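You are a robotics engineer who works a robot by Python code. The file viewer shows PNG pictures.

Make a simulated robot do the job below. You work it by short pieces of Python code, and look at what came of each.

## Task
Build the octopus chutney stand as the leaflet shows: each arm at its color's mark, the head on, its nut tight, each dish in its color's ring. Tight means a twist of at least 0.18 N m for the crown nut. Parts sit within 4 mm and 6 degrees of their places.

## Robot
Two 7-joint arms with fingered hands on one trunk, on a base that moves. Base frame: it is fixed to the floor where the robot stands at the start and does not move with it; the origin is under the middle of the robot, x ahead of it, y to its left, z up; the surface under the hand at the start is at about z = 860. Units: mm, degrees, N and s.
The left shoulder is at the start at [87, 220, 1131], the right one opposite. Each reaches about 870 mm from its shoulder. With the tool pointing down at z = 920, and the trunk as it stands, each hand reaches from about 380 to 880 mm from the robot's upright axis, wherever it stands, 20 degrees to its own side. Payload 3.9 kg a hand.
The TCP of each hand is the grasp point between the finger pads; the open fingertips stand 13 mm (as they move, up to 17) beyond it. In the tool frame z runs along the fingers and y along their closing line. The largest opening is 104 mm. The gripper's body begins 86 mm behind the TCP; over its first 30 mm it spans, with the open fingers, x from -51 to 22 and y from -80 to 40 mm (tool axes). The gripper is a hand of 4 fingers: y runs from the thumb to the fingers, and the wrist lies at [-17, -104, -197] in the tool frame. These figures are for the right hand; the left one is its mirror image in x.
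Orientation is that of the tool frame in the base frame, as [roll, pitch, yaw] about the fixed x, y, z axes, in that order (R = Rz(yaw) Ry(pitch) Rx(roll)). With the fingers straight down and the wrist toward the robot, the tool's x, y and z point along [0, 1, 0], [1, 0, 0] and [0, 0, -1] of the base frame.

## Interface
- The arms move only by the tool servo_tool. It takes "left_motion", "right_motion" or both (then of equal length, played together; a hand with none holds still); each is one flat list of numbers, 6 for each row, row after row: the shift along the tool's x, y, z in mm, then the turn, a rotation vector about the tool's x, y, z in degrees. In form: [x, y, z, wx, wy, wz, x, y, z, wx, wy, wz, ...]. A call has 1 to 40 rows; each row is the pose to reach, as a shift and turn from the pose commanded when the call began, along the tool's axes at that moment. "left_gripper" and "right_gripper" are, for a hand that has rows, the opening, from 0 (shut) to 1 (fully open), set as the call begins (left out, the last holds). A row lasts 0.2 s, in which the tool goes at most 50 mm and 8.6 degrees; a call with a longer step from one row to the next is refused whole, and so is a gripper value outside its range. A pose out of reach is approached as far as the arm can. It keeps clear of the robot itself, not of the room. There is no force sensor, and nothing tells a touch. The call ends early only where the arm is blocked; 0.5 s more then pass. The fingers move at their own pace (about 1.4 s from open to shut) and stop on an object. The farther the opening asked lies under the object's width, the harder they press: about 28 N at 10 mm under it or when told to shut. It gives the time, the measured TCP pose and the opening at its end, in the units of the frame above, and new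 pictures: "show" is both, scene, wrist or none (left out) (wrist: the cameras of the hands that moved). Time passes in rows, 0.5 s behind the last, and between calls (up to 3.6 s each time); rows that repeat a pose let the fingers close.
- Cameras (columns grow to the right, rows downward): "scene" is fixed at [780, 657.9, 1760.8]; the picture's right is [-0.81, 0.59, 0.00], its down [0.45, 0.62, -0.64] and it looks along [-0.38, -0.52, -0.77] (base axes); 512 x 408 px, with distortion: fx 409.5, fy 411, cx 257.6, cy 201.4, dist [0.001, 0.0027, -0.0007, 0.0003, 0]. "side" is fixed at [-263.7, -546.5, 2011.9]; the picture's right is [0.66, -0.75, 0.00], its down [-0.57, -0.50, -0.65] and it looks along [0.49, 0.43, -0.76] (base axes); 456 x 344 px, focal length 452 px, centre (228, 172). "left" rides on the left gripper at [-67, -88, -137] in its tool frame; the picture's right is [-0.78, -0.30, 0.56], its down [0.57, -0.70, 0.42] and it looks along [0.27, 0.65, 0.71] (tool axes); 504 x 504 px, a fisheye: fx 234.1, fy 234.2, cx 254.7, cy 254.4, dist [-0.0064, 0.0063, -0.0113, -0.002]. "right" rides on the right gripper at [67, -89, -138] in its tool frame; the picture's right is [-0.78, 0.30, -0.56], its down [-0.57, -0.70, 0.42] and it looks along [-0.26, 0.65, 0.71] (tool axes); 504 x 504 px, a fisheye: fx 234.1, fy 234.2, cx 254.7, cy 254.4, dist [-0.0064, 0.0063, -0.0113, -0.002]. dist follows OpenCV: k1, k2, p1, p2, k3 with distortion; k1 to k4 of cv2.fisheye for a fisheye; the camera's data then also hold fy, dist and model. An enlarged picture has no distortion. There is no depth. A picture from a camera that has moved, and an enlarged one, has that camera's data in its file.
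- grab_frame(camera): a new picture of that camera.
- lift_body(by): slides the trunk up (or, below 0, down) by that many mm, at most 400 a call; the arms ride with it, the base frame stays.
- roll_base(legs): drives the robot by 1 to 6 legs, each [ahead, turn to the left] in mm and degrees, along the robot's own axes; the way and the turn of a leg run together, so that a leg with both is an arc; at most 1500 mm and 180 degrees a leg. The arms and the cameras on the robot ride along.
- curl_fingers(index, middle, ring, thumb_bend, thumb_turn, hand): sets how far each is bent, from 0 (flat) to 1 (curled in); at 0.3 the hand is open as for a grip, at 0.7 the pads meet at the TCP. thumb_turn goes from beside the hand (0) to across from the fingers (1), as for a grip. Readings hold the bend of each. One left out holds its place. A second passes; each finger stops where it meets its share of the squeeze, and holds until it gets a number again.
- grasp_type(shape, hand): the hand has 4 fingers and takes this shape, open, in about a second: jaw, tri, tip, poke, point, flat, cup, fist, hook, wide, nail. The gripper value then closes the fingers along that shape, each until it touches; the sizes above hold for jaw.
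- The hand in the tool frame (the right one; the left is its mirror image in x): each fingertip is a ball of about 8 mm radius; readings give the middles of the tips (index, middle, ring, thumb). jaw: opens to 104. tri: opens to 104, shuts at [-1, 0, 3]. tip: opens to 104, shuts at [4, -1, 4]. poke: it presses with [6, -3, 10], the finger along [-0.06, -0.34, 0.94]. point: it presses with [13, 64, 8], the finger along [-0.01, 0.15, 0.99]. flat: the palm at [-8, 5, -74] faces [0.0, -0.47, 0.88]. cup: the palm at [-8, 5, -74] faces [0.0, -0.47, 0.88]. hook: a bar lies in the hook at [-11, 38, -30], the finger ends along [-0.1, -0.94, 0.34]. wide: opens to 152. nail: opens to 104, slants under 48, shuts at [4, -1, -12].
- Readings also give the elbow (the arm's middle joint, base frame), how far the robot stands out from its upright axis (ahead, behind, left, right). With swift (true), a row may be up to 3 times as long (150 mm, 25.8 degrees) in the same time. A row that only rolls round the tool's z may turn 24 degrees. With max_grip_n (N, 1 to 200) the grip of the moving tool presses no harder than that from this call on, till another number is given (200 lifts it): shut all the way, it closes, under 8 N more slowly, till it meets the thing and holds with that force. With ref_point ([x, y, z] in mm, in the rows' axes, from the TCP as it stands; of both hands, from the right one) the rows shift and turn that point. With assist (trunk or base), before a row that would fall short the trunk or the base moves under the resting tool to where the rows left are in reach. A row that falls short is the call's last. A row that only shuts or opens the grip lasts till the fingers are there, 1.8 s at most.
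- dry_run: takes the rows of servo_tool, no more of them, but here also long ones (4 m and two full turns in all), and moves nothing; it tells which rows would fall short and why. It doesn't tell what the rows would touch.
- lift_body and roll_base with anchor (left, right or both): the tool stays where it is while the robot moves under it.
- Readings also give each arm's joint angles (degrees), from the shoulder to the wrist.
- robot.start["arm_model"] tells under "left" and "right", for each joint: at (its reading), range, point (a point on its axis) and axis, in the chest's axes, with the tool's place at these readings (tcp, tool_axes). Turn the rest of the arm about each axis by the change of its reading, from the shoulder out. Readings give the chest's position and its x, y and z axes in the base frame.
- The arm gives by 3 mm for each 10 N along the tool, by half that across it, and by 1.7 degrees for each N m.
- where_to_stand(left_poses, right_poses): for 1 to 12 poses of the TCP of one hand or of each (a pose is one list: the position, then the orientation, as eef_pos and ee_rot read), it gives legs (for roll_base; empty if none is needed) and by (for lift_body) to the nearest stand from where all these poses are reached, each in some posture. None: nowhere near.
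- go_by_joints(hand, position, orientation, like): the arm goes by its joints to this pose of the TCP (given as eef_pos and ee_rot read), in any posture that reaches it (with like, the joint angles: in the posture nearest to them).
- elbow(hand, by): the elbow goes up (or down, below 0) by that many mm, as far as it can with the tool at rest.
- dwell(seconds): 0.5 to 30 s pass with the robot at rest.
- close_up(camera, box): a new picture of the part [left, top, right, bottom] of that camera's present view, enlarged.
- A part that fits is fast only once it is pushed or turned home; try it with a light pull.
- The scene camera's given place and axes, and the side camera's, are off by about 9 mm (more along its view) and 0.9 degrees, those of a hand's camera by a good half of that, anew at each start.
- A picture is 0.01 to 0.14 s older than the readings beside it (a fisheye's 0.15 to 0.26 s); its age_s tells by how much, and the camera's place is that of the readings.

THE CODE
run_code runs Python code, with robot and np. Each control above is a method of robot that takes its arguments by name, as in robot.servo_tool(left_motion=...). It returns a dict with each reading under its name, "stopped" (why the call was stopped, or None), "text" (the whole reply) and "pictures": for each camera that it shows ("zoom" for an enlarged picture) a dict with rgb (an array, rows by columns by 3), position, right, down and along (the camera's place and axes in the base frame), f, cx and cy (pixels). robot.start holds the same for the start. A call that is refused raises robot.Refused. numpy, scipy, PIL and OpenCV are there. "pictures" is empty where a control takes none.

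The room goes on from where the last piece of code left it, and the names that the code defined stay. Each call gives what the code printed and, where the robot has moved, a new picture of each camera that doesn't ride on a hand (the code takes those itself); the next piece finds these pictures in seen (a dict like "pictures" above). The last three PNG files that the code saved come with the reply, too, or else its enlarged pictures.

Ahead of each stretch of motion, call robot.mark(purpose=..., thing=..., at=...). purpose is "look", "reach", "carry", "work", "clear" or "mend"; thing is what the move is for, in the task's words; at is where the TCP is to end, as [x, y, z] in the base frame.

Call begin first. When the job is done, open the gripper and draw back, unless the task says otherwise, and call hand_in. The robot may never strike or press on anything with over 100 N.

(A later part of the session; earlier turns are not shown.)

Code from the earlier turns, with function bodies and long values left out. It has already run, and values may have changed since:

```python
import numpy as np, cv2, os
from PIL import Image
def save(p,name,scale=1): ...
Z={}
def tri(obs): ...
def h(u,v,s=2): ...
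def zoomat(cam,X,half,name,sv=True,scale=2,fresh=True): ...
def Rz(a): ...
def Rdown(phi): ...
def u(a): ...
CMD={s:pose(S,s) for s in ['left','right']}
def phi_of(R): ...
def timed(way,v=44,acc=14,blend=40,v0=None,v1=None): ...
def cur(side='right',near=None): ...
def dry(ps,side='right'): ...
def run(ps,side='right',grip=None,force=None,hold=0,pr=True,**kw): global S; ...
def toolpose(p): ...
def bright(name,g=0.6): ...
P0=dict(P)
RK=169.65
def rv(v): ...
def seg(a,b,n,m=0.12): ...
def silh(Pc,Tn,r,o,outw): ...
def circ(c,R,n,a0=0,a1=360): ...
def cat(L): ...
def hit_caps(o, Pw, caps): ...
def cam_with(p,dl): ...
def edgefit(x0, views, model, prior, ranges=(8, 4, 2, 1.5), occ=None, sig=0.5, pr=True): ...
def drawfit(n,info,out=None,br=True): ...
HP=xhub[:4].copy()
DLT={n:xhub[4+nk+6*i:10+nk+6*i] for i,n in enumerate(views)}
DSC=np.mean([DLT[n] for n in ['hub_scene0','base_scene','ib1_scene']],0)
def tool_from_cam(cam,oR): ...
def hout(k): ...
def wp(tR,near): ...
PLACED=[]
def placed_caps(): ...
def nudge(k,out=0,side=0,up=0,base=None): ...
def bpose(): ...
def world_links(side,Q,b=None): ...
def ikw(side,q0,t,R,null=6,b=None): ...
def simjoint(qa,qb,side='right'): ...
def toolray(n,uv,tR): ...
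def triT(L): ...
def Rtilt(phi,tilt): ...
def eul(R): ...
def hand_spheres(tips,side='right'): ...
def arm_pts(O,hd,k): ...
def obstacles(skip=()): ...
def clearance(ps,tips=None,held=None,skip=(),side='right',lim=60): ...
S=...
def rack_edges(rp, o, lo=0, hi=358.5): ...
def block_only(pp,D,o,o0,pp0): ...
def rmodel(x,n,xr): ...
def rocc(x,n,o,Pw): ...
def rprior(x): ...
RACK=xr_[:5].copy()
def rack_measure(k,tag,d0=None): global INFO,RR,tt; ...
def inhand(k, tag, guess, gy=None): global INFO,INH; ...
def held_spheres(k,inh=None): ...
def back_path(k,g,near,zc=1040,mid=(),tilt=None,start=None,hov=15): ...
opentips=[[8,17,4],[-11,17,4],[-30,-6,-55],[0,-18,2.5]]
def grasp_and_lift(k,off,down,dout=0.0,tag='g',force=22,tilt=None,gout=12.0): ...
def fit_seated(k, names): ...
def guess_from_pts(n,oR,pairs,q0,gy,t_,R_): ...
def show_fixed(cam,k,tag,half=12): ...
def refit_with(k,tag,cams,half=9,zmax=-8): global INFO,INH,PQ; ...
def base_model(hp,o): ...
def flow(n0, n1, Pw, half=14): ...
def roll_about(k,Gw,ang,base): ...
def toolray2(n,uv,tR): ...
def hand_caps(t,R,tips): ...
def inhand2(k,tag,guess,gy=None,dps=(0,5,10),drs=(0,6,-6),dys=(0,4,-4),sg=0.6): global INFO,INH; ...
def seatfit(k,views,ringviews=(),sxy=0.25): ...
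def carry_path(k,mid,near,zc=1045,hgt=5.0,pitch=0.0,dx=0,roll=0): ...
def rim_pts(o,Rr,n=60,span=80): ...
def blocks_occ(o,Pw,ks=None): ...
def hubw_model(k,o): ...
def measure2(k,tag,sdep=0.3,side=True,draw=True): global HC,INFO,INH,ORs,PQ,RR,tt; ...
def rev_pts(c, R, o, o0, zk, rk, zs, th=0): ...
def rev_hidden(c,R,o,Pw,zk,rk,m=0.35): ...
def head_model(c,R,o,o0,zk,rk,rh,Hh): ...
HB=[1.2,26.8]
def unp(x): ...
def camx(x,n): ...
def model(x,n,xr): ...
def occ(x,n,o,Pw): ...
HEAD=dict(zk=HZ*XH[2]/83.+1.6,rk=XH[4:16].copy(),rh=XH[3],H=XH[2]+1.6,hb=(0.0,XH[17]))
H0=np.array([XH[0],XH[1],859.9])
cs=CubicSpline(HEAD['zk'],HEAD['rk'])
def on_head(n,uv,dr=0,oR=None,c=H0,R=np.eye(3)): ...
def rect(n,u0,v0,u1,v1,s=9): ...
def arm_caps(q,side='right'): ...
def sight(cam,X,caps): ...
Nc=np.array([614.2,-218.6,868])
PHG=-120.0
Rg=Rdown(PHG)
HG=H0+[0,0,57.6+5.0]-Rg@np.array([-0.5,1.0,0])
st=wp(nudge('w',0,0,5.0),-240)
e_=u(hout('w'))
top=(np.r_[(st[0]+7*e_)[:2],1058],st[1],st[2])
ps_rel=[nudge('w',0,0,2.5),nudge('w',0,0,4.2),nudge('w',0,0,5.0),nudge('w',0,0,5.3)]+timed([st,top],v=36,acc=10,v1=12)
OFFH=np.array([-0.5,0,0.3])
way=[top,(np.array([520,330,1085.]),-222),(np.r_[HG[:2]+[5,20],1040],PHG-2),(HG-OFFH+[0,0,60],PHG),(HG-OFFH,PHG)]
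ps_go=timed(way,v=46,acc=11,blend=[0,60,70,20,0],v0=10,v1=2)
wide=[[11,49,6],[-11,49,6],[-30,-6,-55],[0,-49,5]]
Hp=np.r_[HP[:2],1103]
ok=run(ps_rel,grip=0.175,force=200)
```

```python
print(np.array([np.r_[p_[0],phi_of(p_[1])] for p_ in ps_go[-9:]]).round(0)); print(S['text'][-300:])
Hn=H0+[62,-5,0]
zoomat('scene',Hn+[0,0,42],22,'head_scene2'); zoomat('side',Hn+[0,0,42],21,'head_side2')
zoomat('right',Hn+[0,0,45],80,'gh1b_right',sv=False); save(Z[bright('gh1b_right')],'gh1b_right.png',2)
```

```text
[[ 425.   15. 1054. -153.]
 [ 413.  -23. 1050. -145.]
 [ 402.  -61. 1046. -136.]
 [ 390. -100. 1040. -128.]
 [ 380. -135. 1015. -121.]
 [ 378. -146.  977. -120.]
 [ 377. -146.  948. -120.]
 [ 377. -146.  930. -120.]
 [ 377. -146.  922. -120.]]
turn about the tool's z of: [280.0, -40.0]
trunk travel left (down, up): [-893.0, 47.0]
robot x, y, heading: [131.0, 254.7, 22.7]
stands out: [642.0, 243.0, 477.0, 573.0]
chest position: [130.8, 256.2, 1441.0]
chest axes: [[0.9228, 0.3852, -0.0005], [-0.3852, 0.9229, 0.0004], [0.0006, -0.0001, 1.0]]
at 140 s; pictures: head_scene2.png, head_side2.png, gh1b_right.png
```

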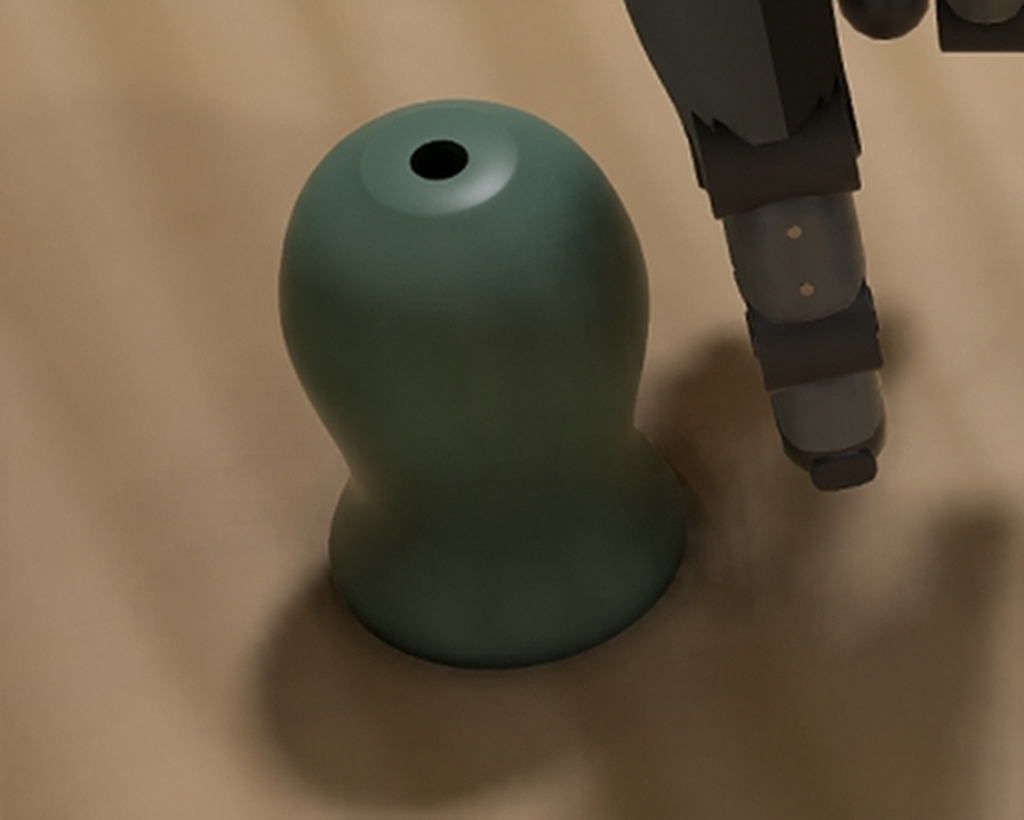

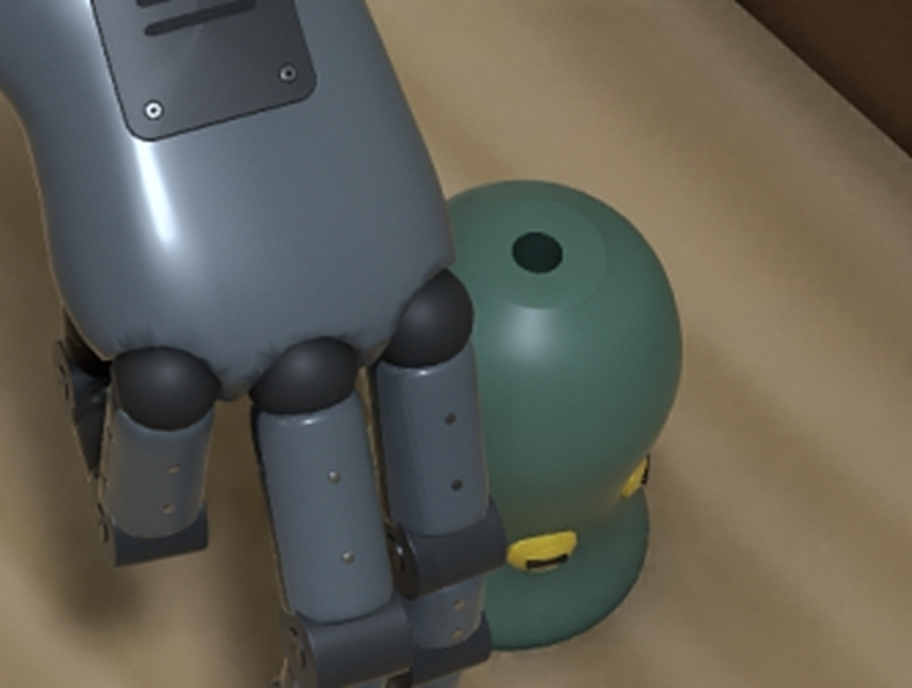

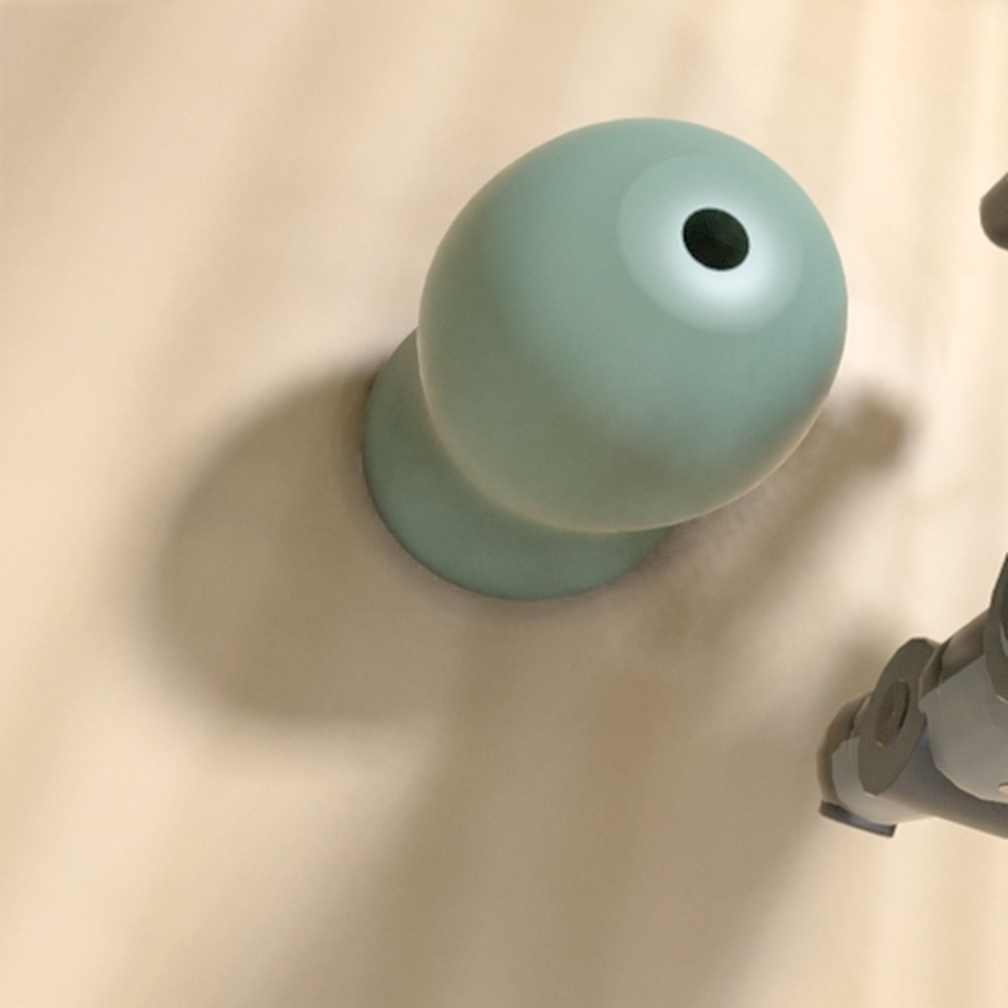

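```python
def head_pts(q,o,o0):
    HB[:]=HEAD['hb']; R=rv([q[3],q[4],0]); return head_model(q[:3],R,o,o0,HEAD['zk'],HEAD['rk'],HEAD['rh'],HEAD['H'])
def fit_head(names,q0,d0,caps,prior,ranges=(14,8,4,2,1.5),fixd=None):
    OK={}
    def cam(x,n): return cam_with(Z[n],x[5:11] if n.endswith('right') else (fixd or {}).get(n,np.zeros(6)))
    def model(x,n,xr):
        oR=cam(x,n); P_,T_,OK[n]=head_pts(x,oR[0],cam(xr,n)[0]); return oR,P_,T_
    def occ(x,n,o,Pw): return ~OK[n]|rev_hidden(x[:3],rv([x[3],x[4],0]),o,Pw,HEAD['zk'],HEAD['rk'],0.6)|hit_caps(o,Pw,caps)
    return edgefit(np.r_[q0,d0],names,model,prior,ranges,occ)
X,e=tri([(Z['head_scene2'],h(439,160)),(Z['head_side2'],h(537,252))]); print(X,e)
tc,Rc=CMD['right']; caps=hand_caps(tc,Rc,S['right_fingertips']); t_,R_=toolpose(Z['gh1b_right']); d0=np.r_[(tc-t_)*0.5,0,0,0]
x,sd,info=fit_head(['head_scene2','head_side2','gh1b_right'],np.r_[X[:2],859.9,0,0],d0,caps,lambda x:np.r_[(x[2]-859.9)/0.5,x[3:5]/0.2,(x[5:8]-d0[:3])/3,x[8:]/0.2])
H1=x[:3].copy(); tt,RR=tool_from_cam('right',cam_with(Z['gh1b_right'],x[5:])); print(x.round(2),'moved',H1-H0,'tool-cmd',tt-tc,'equator in tool',RR.T@(H1+[0,0,57.6]-tt))
for uv,dr in [((541,548),1.5),((546,562),3.5)]: print(on_head('head_side2',uv,dr,c=H1))
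drawfit('gh1b_right',info); drawfit('head_scene2',info)
```

```text
[ 436.8  -166.07  944.76] [0.02, 0.02]
   head_scene2 n 93 med|e| 0.17 inl 91
   head_side2 n 51 med|e| 0.18 inl 48
   gh1b_right n 75 med|e| 0.20 inl 64
[ 436.77 -165.99  859.77    0.14    0.01   -0.2    -0.34    1.2     0.07    0.08    0.01] moved [ 60.75 -18.96  -0.13] tool-cmd [ 2.94 -0.42  0.36] equator in tool [ 58.4  -11.68   5.03]
(array([-15.36, -19.91,  26.95]), np.float64(-127.64872457570853), np.float64(-0.014099562719572134))
(array([-15.82, -21.69,  24.63]), np.float64(-126.09823238067221), np.float64(-0.03582668038415093))
at 140 s; pictures: gh1b_right_fit.png, head_scene2_fit.png
```

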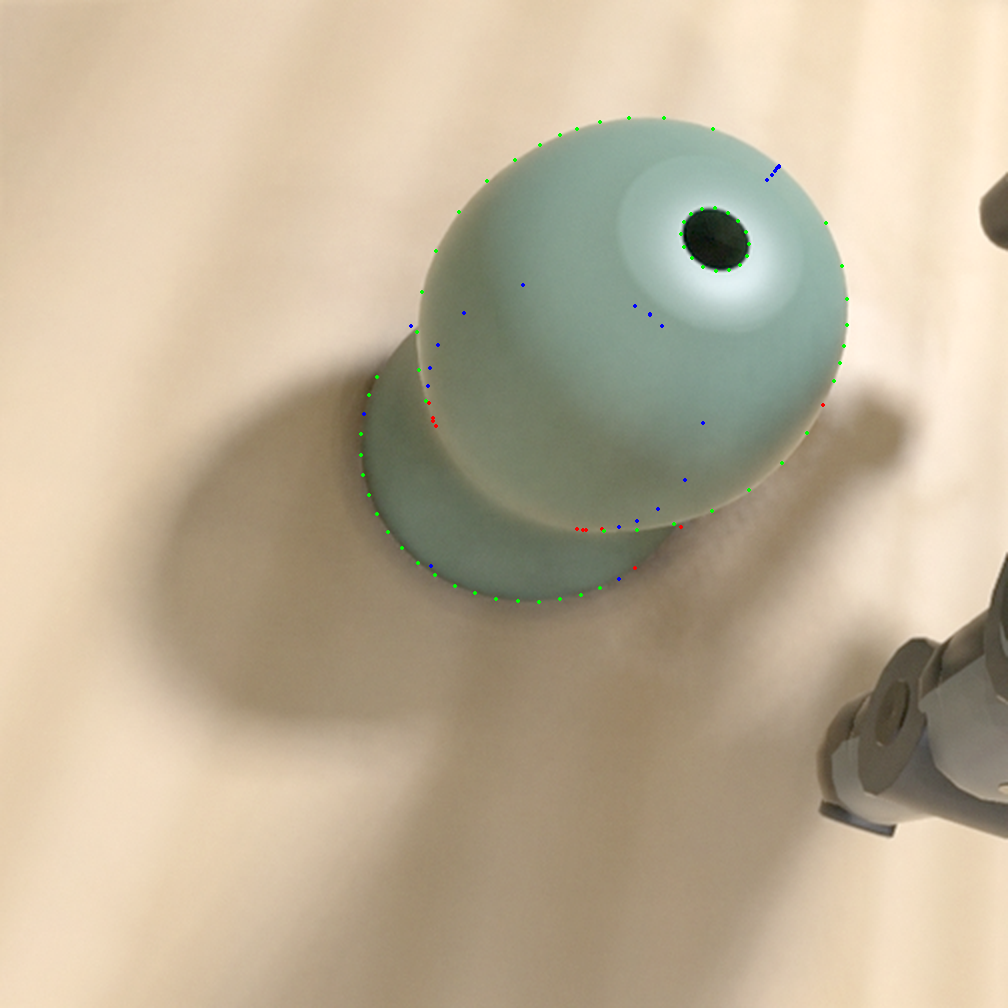

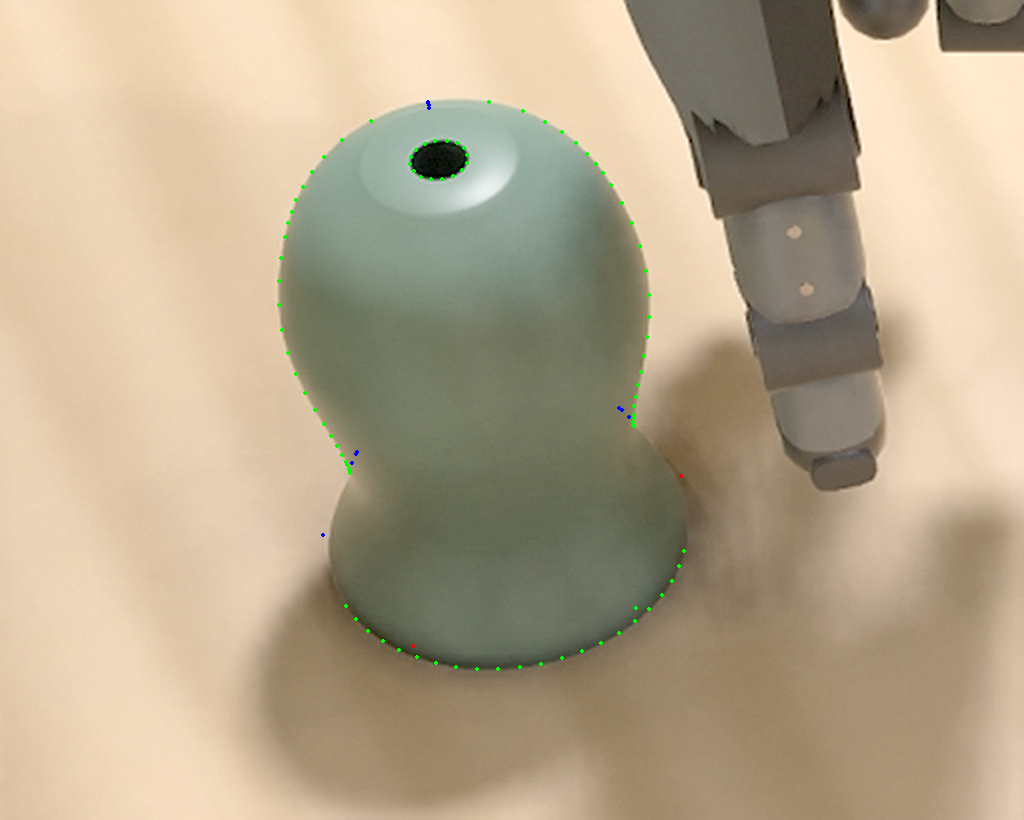

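```python
Rg=Rdown(PHG); HG=H1+[0,0,57.6+3.2]-Rg@np.array([-0.2,1.0,0]); OFFH=np.array([1.0,-0.3,0.5])
c0=cur(near=PHG); gc=HG-OFFH
ps=timed([c0,(gc-Rg@[38,0,0],PHG),(gc,PHG)],v=18,acc=6,blend=12,v1=1.5)
Hs=hand_spheres(S['right_fingertips'])
def headclear(ps,Hs,c):
    m=1e9
    for t,R in ps:
        Q=Hs[:,:3]@R.T+t-c; zz=np.linspace(0,85,44); rr=cs(zz)
        m=min(m,(np.hypot(np.hypot(Q[:,0],Q[:,1])[:,None]-rr,Q[:,2:3]-zz).min(1)-Hs[:,3]).min())
    return m
print(len(ps),headclear([(p_[0]+OFFH,p_[1]) for p_ in ps],Hs,H1))
robot.mark(purpose='reach',thing='head',at=[float(v) for v in HG])
run(ps,hold=1)
def head_measure(tag,c,fixed=('scene','side')):
    global tt,RR
    names=[]
    for cam in fixed: zoomat(cam,c+[0,0,42],22,tag+'_'+cam,sv=False); names.append(tag+'_'+cam)
    zoomat('right',c+[0,0,48],85,tag+'_right',sv=False); names.append(tag+'_right')
    tc,Rc=CMD['right']; caps=hand_caps(tc,Rc,S['right_fingertips']); t_,R_=toolpose(Z[tag+'_right']); d0=np.r_[(tc-t_)*0.5,0,0,0]
    x,sd,info=fit_head(names,np.r_[c,0,0],d0,caps,lambda x:np.r_[(x[2]-c[2])/1,x[3:5]/1.0,(x[5:8]-d0[:3])/3,x[8:]/0.2])
    tt,RR=tool_from_cam('right',cam_with(Z[tag+'_right'],x[5:])); print(x.round(2),'tool-cmd',tt-tc,'equator in tool',RR.T@(x[:3]+rv([x[3],x[4],0])@[0,0,57.6]-tt))
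    drawfit(tag+'_right',info); drawfit(names[0],info); return x
x=head_measure('gh2',H1)
```

```text
6 9.857720009565522
t 141.8 stop None pos [436.7, -164.1, 920.1] rot [-179.8, 0.1, -30.1] w 83.7
  q [46.7, 91.6, -120.0, 102.5, -113.2, 52.3, -0.5] chest [130.4, 256.4, 1441.0] base [131.0, 254.7, 22.7]
  tips [[11.3, 48.3, 4.2], [-11.0, 49.9, 3.6], [-29.6, -7.1, -54.3], [-0.2, -50.2, 3.0]] bend [0.38, 0.38, 0.95, 0.38, 0.99]
  err [0.26 0.82 0.03] [ 0.22 -0.01 -0.1 ]
   gh2_scene n 68 med|e| 0.13 inl 60
   gh2_side n 32 med|e| 0.29 inl 22
   gh2_right n 68 med|e| 0.21 inl 50
[ 436.92 -165.88  859.66    0.3    -0.15   -0.11    0.92    0.03    0.02    0.16   -0.  ] tool-cmd [0.54 0.84 0.88] equator in tool [0.89 1.94 3.68]
at 142 s; pictures: scene, side, gh2_right_fit.png, gh2_scene_fit.png
```

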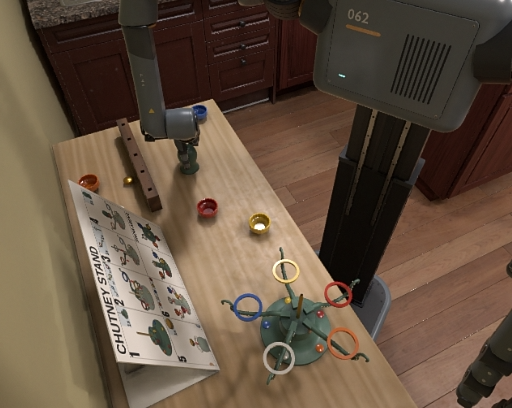

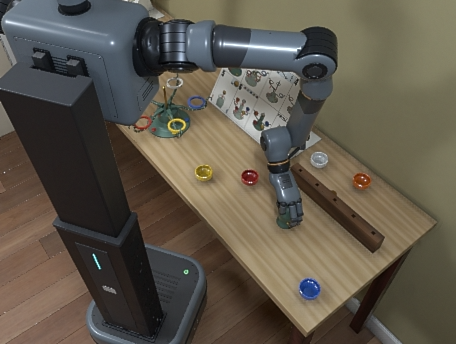

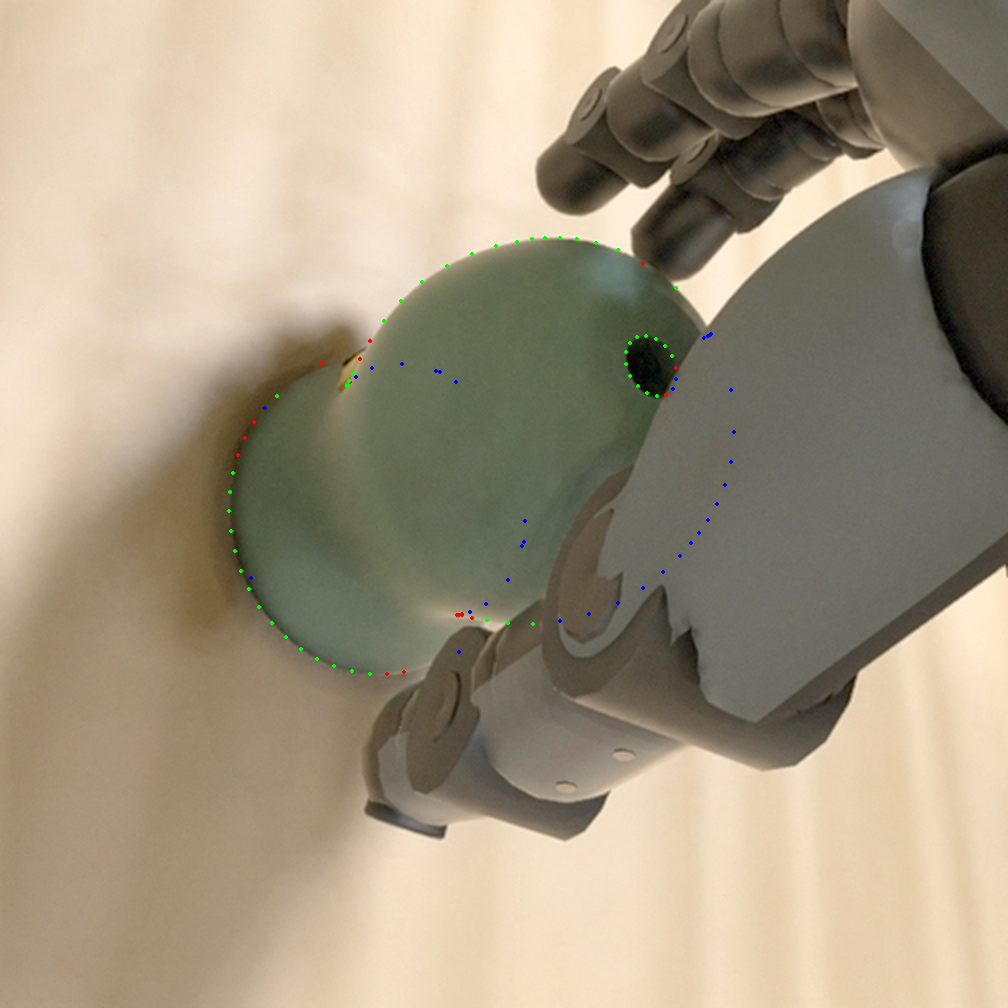

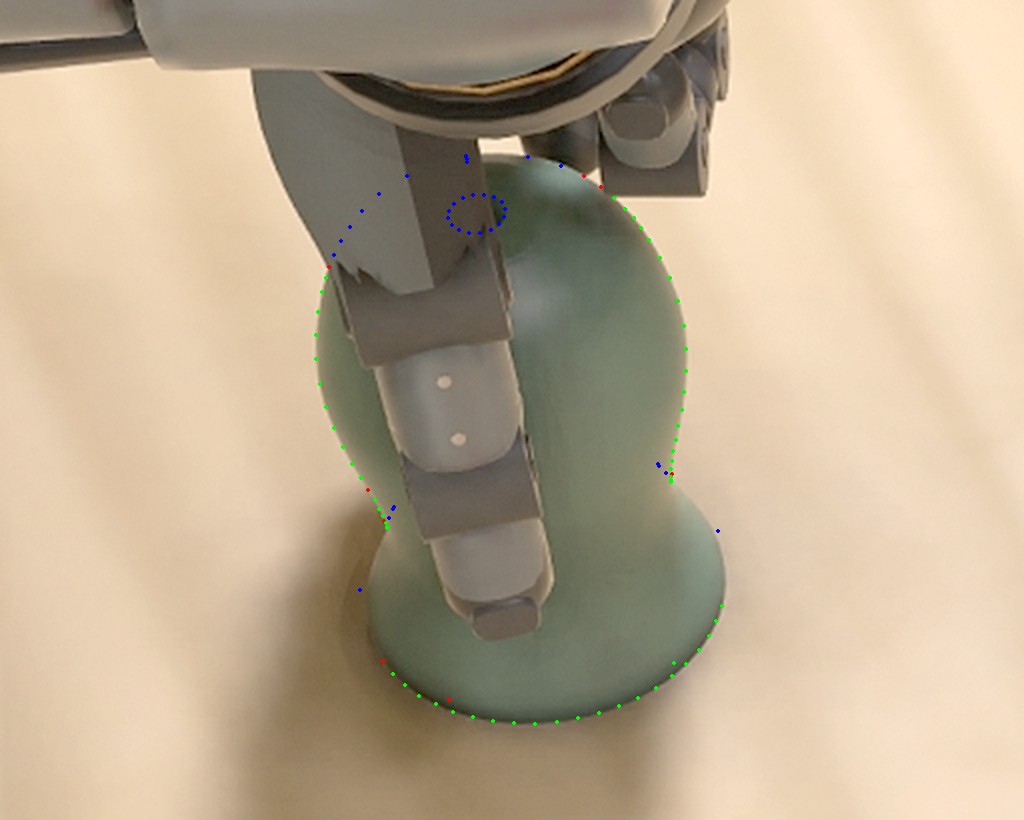

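```python
run([CMD['right']],grip=0,force=18)
x=head_measure('gh3',H1)
```

```text
t 143.9 stop None pos [436.2, -164.3, 919.9] rot [-179.9, 0.0, -30.1] w 47.0
  q [46.7, 91.6, -120.0, 102.5, -113.3, 52.4, -0.3] chest [129.6, 255.5, 1441.0] base [131.0, 254.7, 22.7]
  tips [[10.1, 30.3, 4.3], [-10.8, 30.1, 4.2], [-29.7, -7.5, -59.6], [-0.1, -35.0, 3.1]] bend [0.53, 0.53, 0.98, 0.51, 1.0]
  err [-0.24  0.62 -0.17] [ 0.09 -0.05 -0.1 ]
   gh3_scene n 71 med|e| 0.13 inl 64
   gh3_side n 33 med|e| 0.20 inl 25
   gh3_right n 54 med|e| 0.14 inl 52
[ 437.85 -164.23  859.71    0.17   -0.04    0.67    0.13   -0.73    0.1    -0.06    0.  ] tool-cmd [ 1.38  0.57 -0.32] equator in tool [0.01 0.07 2.44]
at 144 s; pictures: scene, side, gh3_right_fit.png, gh3_scene_fit.png
```

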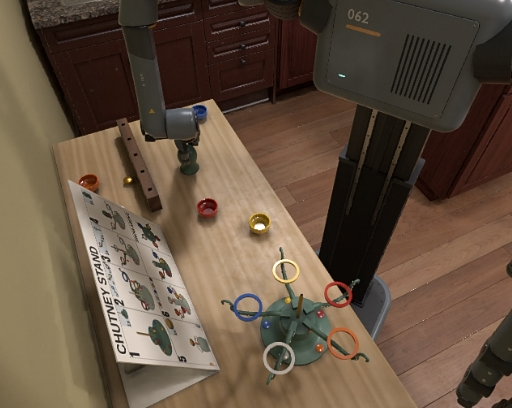

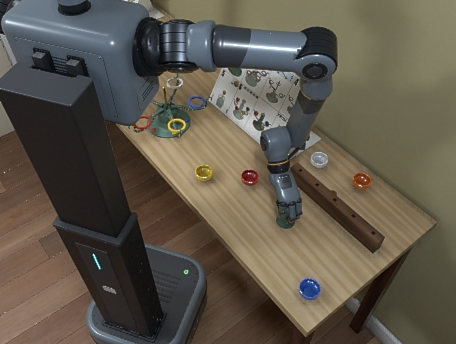

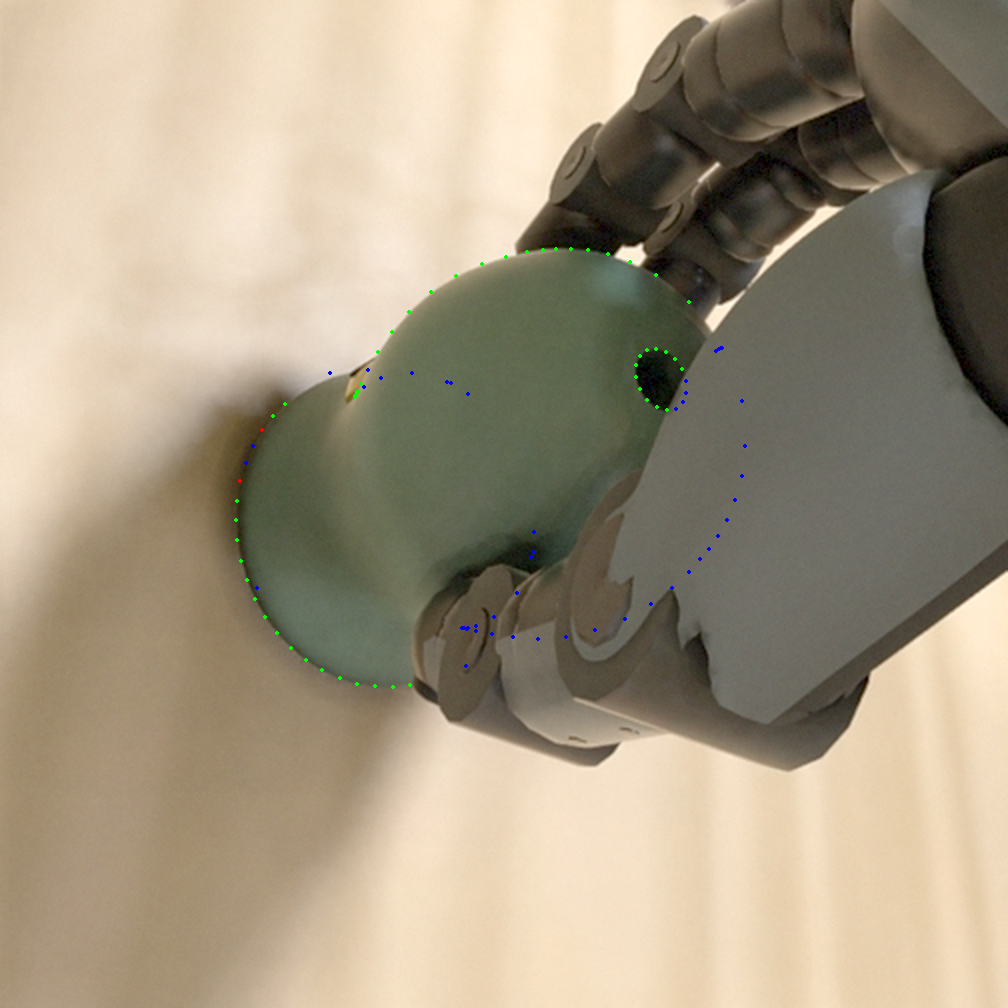

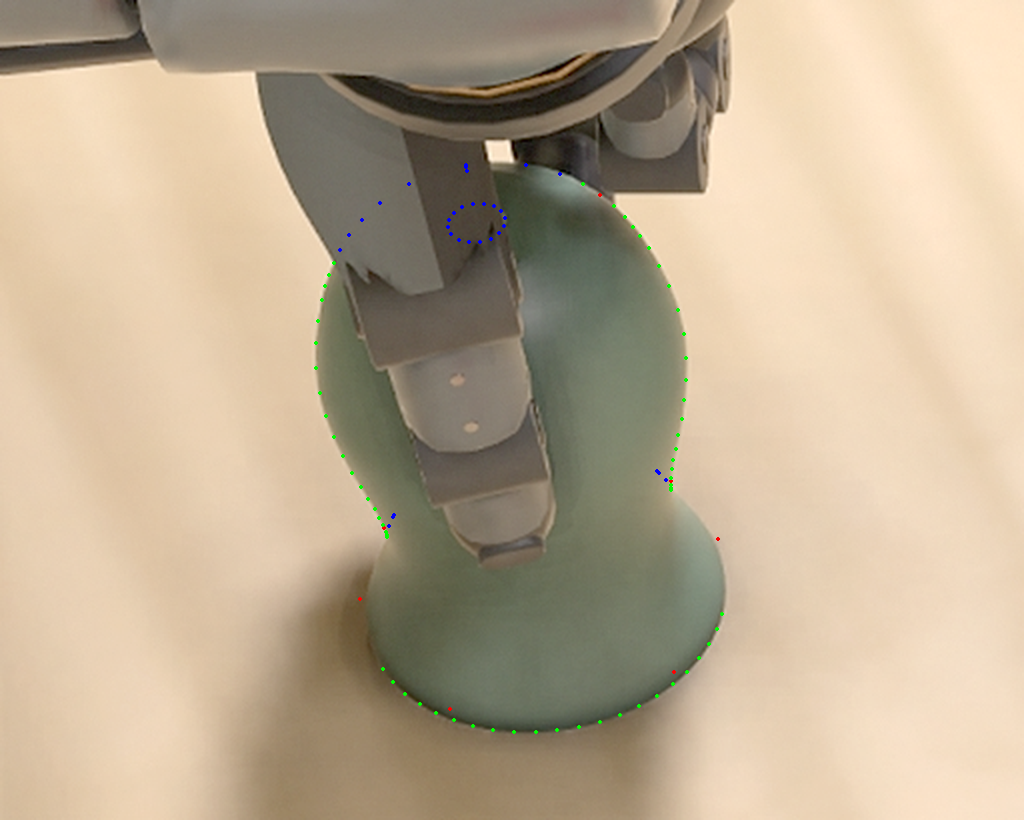

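```python
HIN=(RR.T@(x[:3]-tt),RR.T@rv([x[3],x[4],0])); print(HIN[0]); HQ=x.copy()
robot.mark(purpose='carry',thing='head',at=[float(HP[0]),float(HP[1]),1003.0])
c0=cur(near=PHG)
run(timed([c0,(c0[0]+[0,0,22],PHG)],v=10,acc=4,v1=5))
x=head_measure('gh4',HQ[:3]+[0,0,21.5])
HIN=(RR.T@(x[:3]-tt),RR.T@rv([x[3],x[4],0])); print(HIN[0],HIN[1][:,2])
```

```text
[ 0.11  0.2  60.04]
t 145.2 stop None pos [436.7, -164.7, 943.6] rot [-179.8, 0.0, -30.1] w 46.9
  q [48.5, 96.4, -119.7, 106.8, -113.9, 54.6, -1.8] chest [129.8, 255.3, 1441.0] base [131.0, 254.7, 22.7]
  tips [[10.1, 30.3, 4.3], [-10.8, 30.1, 4.2], [-29.9, -4.6, -63.7], [-0.1, -35.0, 3.1]] bend [0.53, 0.53, 1.0, 0.51, 1.0]
  err [0.26 0.22 1.53] [ 0.17 -0.1  -0.1 ]
   gh4_scene n 69 med|e| 0.12 inl 66
   gh4_side n 33 med|e| 0.23 inl 23
   gh4_right n 56 med|e| 0.26 inl 52
[ 438.11 -163.18  882.02    0.6     0.37    1.69   -1.11   -0.5     0.1    -0.01    0.01] tool-cmd [1.78 0.68 0.28] equator in tool [ 0.   -0.5   2.73]
[-0.47 -0.43 60.33] [ 0.01 -0.   -1.  ]
at 145 s; pictures: scene, side, gh4_right_fit.png, gh4_scene_fit.png
```

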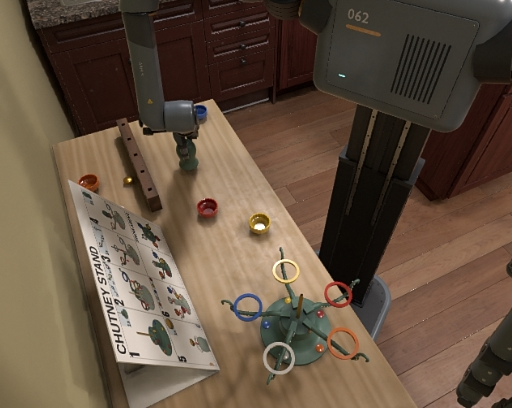

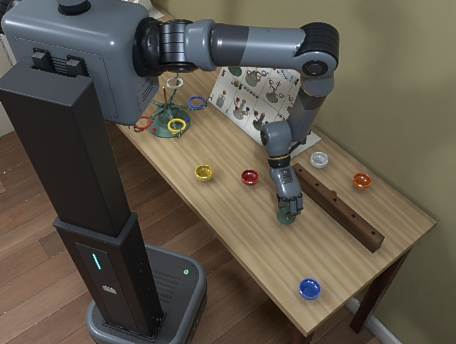

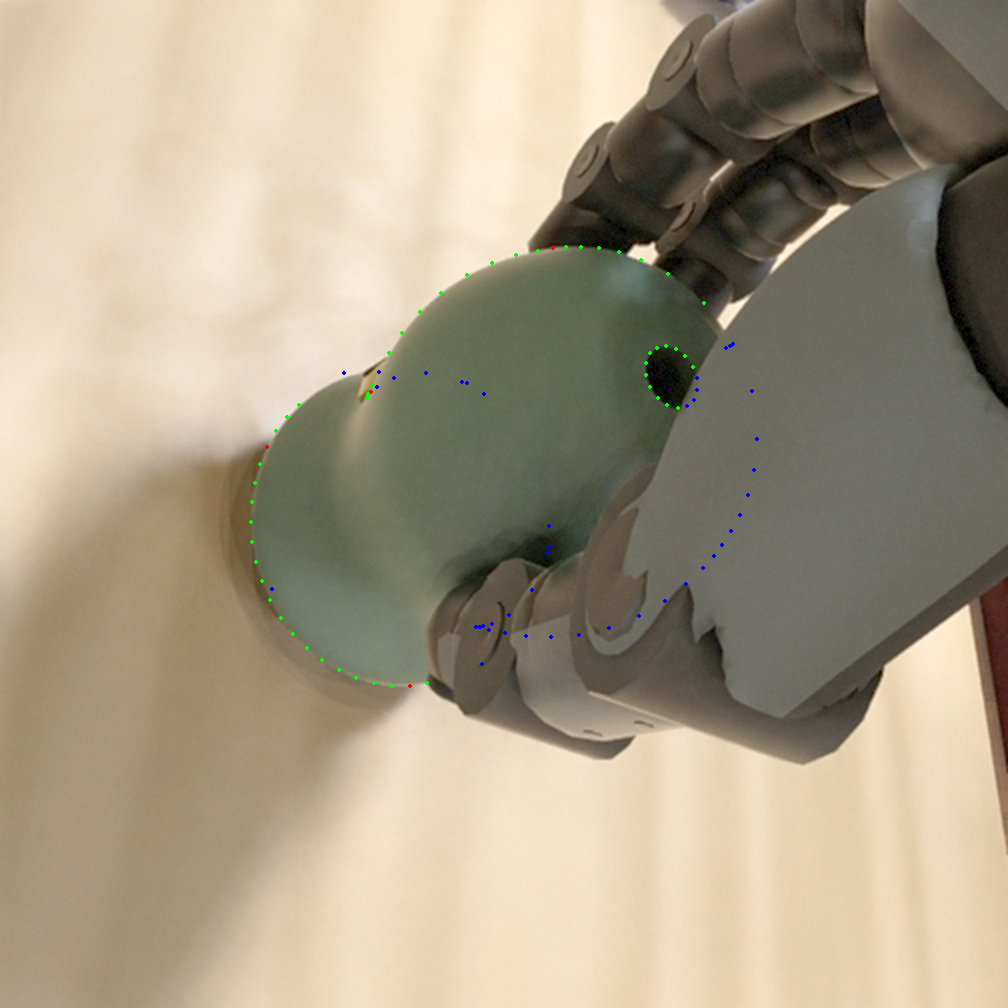

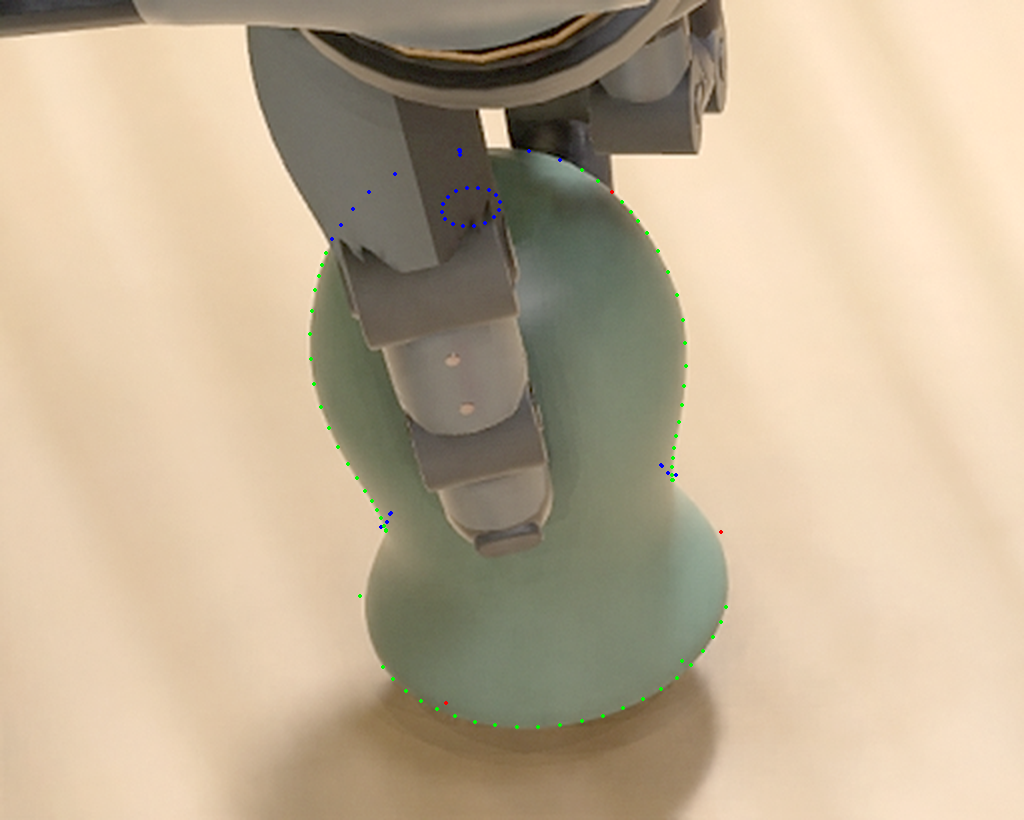

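```python
PT=HP[:3]+[0,0,98]
zoomat('scene',PT,7,'post_scene',sv=False); zoomat('side',PT,7,'post_side',sv=False); zoomat('left',PT,9,'post_left2',sv=False)
zoomat('scene',HP[:3]+[0,0,10],42,'hub5_scene',sv=False); zoomat('side',HP[:3]+[0,0,30],22,'hub5_side',sv=False)
im=Image.new('RGB',(1500,1000))
for i,n in enumerate(['post_scene','post_side','post_left2']):
    a=Image.fromarray(Z[bright(n)]['rgb']); print(a.size); im.paste(a,(500*i,0))
im.paste(Image.fromarray(Z['io7w_rightB']['rgb']).crop((330,0,504,100)).resize((870,500),Image.LANCZOS),(0,500))
im.save('posts.png')
print(flow('hub_w_scene','hub5_scene',[P0['dotr'],P0['dotb'],P0['doto'],P0['doty'],HP[:3]+[0,0,100]]))
```

```text
(512, 410)
(456, 344)
(504, 504)
[(1.0, [0.0, -0.01]), (1.0, [0.0, -0.03]), (1.0, [0.01, -0.01]), (1.0, [0.03, -0.02]), (1.0, [-0.01, -0.02])]
at 145 s; pictures: posts.png
```

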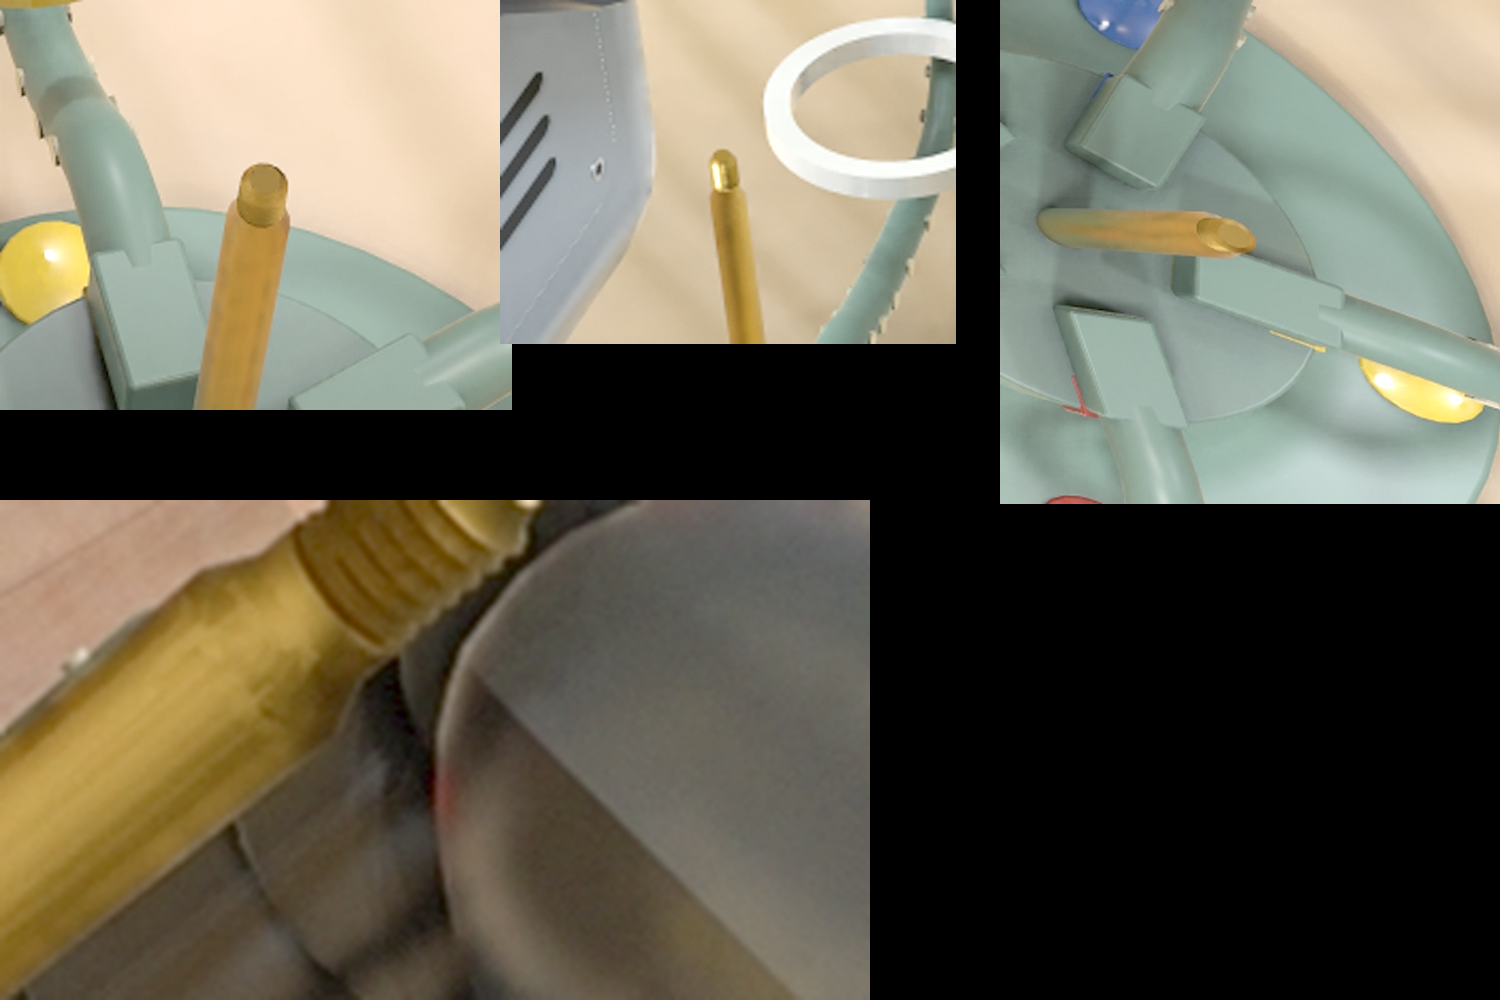

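```python
ORP={'post_scene':cam_with(Z['post_scene'],DSC),'post_side':cam_with(Z['post_side'],DLT['hub_side0'])}
def post_model(x,o):
    c=np.r_[x[:2],0]; side=np.cross([0,0,1],c+[0,0,1000]-o); az=np.degrees(np.arctan2(c[1]-o[1],c[0]-o[0]))
    Pc,Tn=seg(c+[0,0,1003],c+[0,0,1022],10,0); P2,T2=seg(c+[0,0,x[2]-5.5],c+[0,0,x[2]-1.5],5,0)
    return cat([silh(Pc,Tn,x[4],o,side),silh(Pc,Tn,x[4],o,-side),silh(P2,T2,x[3],o,side),silh(P2,T2,x[3],o,-side),circ(c+[0,0,x[2]],x[3]-0.7,8,az-50,az+62)])
x,sd,info=edgefit([HP[0],HP[1],1034,3.0,3.9],list(ORP),lambda x,n,xr:(ORP[n],)+post_model(x,ORP[n][0]),lambda x:[(x[3]-3)/1],(8,4,2,1.5))
print(x,sd,HP); PTOP=x[:3].copy(); drawfit('post_scene',info); drawfit('post_side',info)
PHP=PHG-94.4
def head_tool(z,hin=None,lean=(0,0)):
    hin=hin or HIN; R0=Rdown(PHP); a=R0@hin[1][:,2]; ax=np.cross(a,[0,0,1]); R=rv(np.degrees(ax))@R0
    return np.r_[PTOP[:2],z]-R@hin[0],R
OFF=[np.array([0.3,-0.8,0.8])]
tg,Rg=head_tool(PTOP[2]+7); w=wp((tg-OFF[0],Rg),PHP); print(w)
c0=cur(near=PHG)
ps=timed([c0,(c0[0]+[0,8,70],PHG),(np.array([470,130,1110.]),-172),(w[0]+[0,-6,28],w[1],w[2]),w],v=44,acc=10,blend=[0,45,120,35,0],v0=6,v1=1.5)
hh=np.array([np.r_[HIN[0]+HIN[1]@[r_*np.cos(a),r_*np.sin(a),z_],4] for z_,r_ in ((4,26),(4,12),(55,25)) for a in np.linspace(0,6.28,16)])
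clearance(ps,held=hh,skip=('head',)); clearance(ps[:-3],held=hh,skip=('head',)); print(len(ps)); r=dry(ps)
```

```text
post_scene n 38 med|e| 0.23 inl 36
   post_side n 38 med|e| 0.54 inl 20
[ 498.7   420.73 1034.95    2.95    3.93] [0.03 0.03 0.06 0.02 0.01] [498.87 420.84 930.86 -42.35]
(array([ 497.99,  421.84, 1101.48]), np.float64(-214.39968869550535), array([0.08, 0.47, 0.  ]))
{'post': (10.1, 18, array([  2., -12.,  56.]))}
{'post': (33.3, 15, array([-25.,   8.,  56.]))}
19
19 every row is in reach
right fingertips at the last pose, as now bent (base frame): [[467.0, 431.0, 1098.0], [479.0, 448.0, 1098.0], [519.0, 444.0, 1166.0], [527.0, 402.0, 1099.0]]
at 145 s; pictures: scene, side, post_scene_fit.png, post_side_fit.png
```

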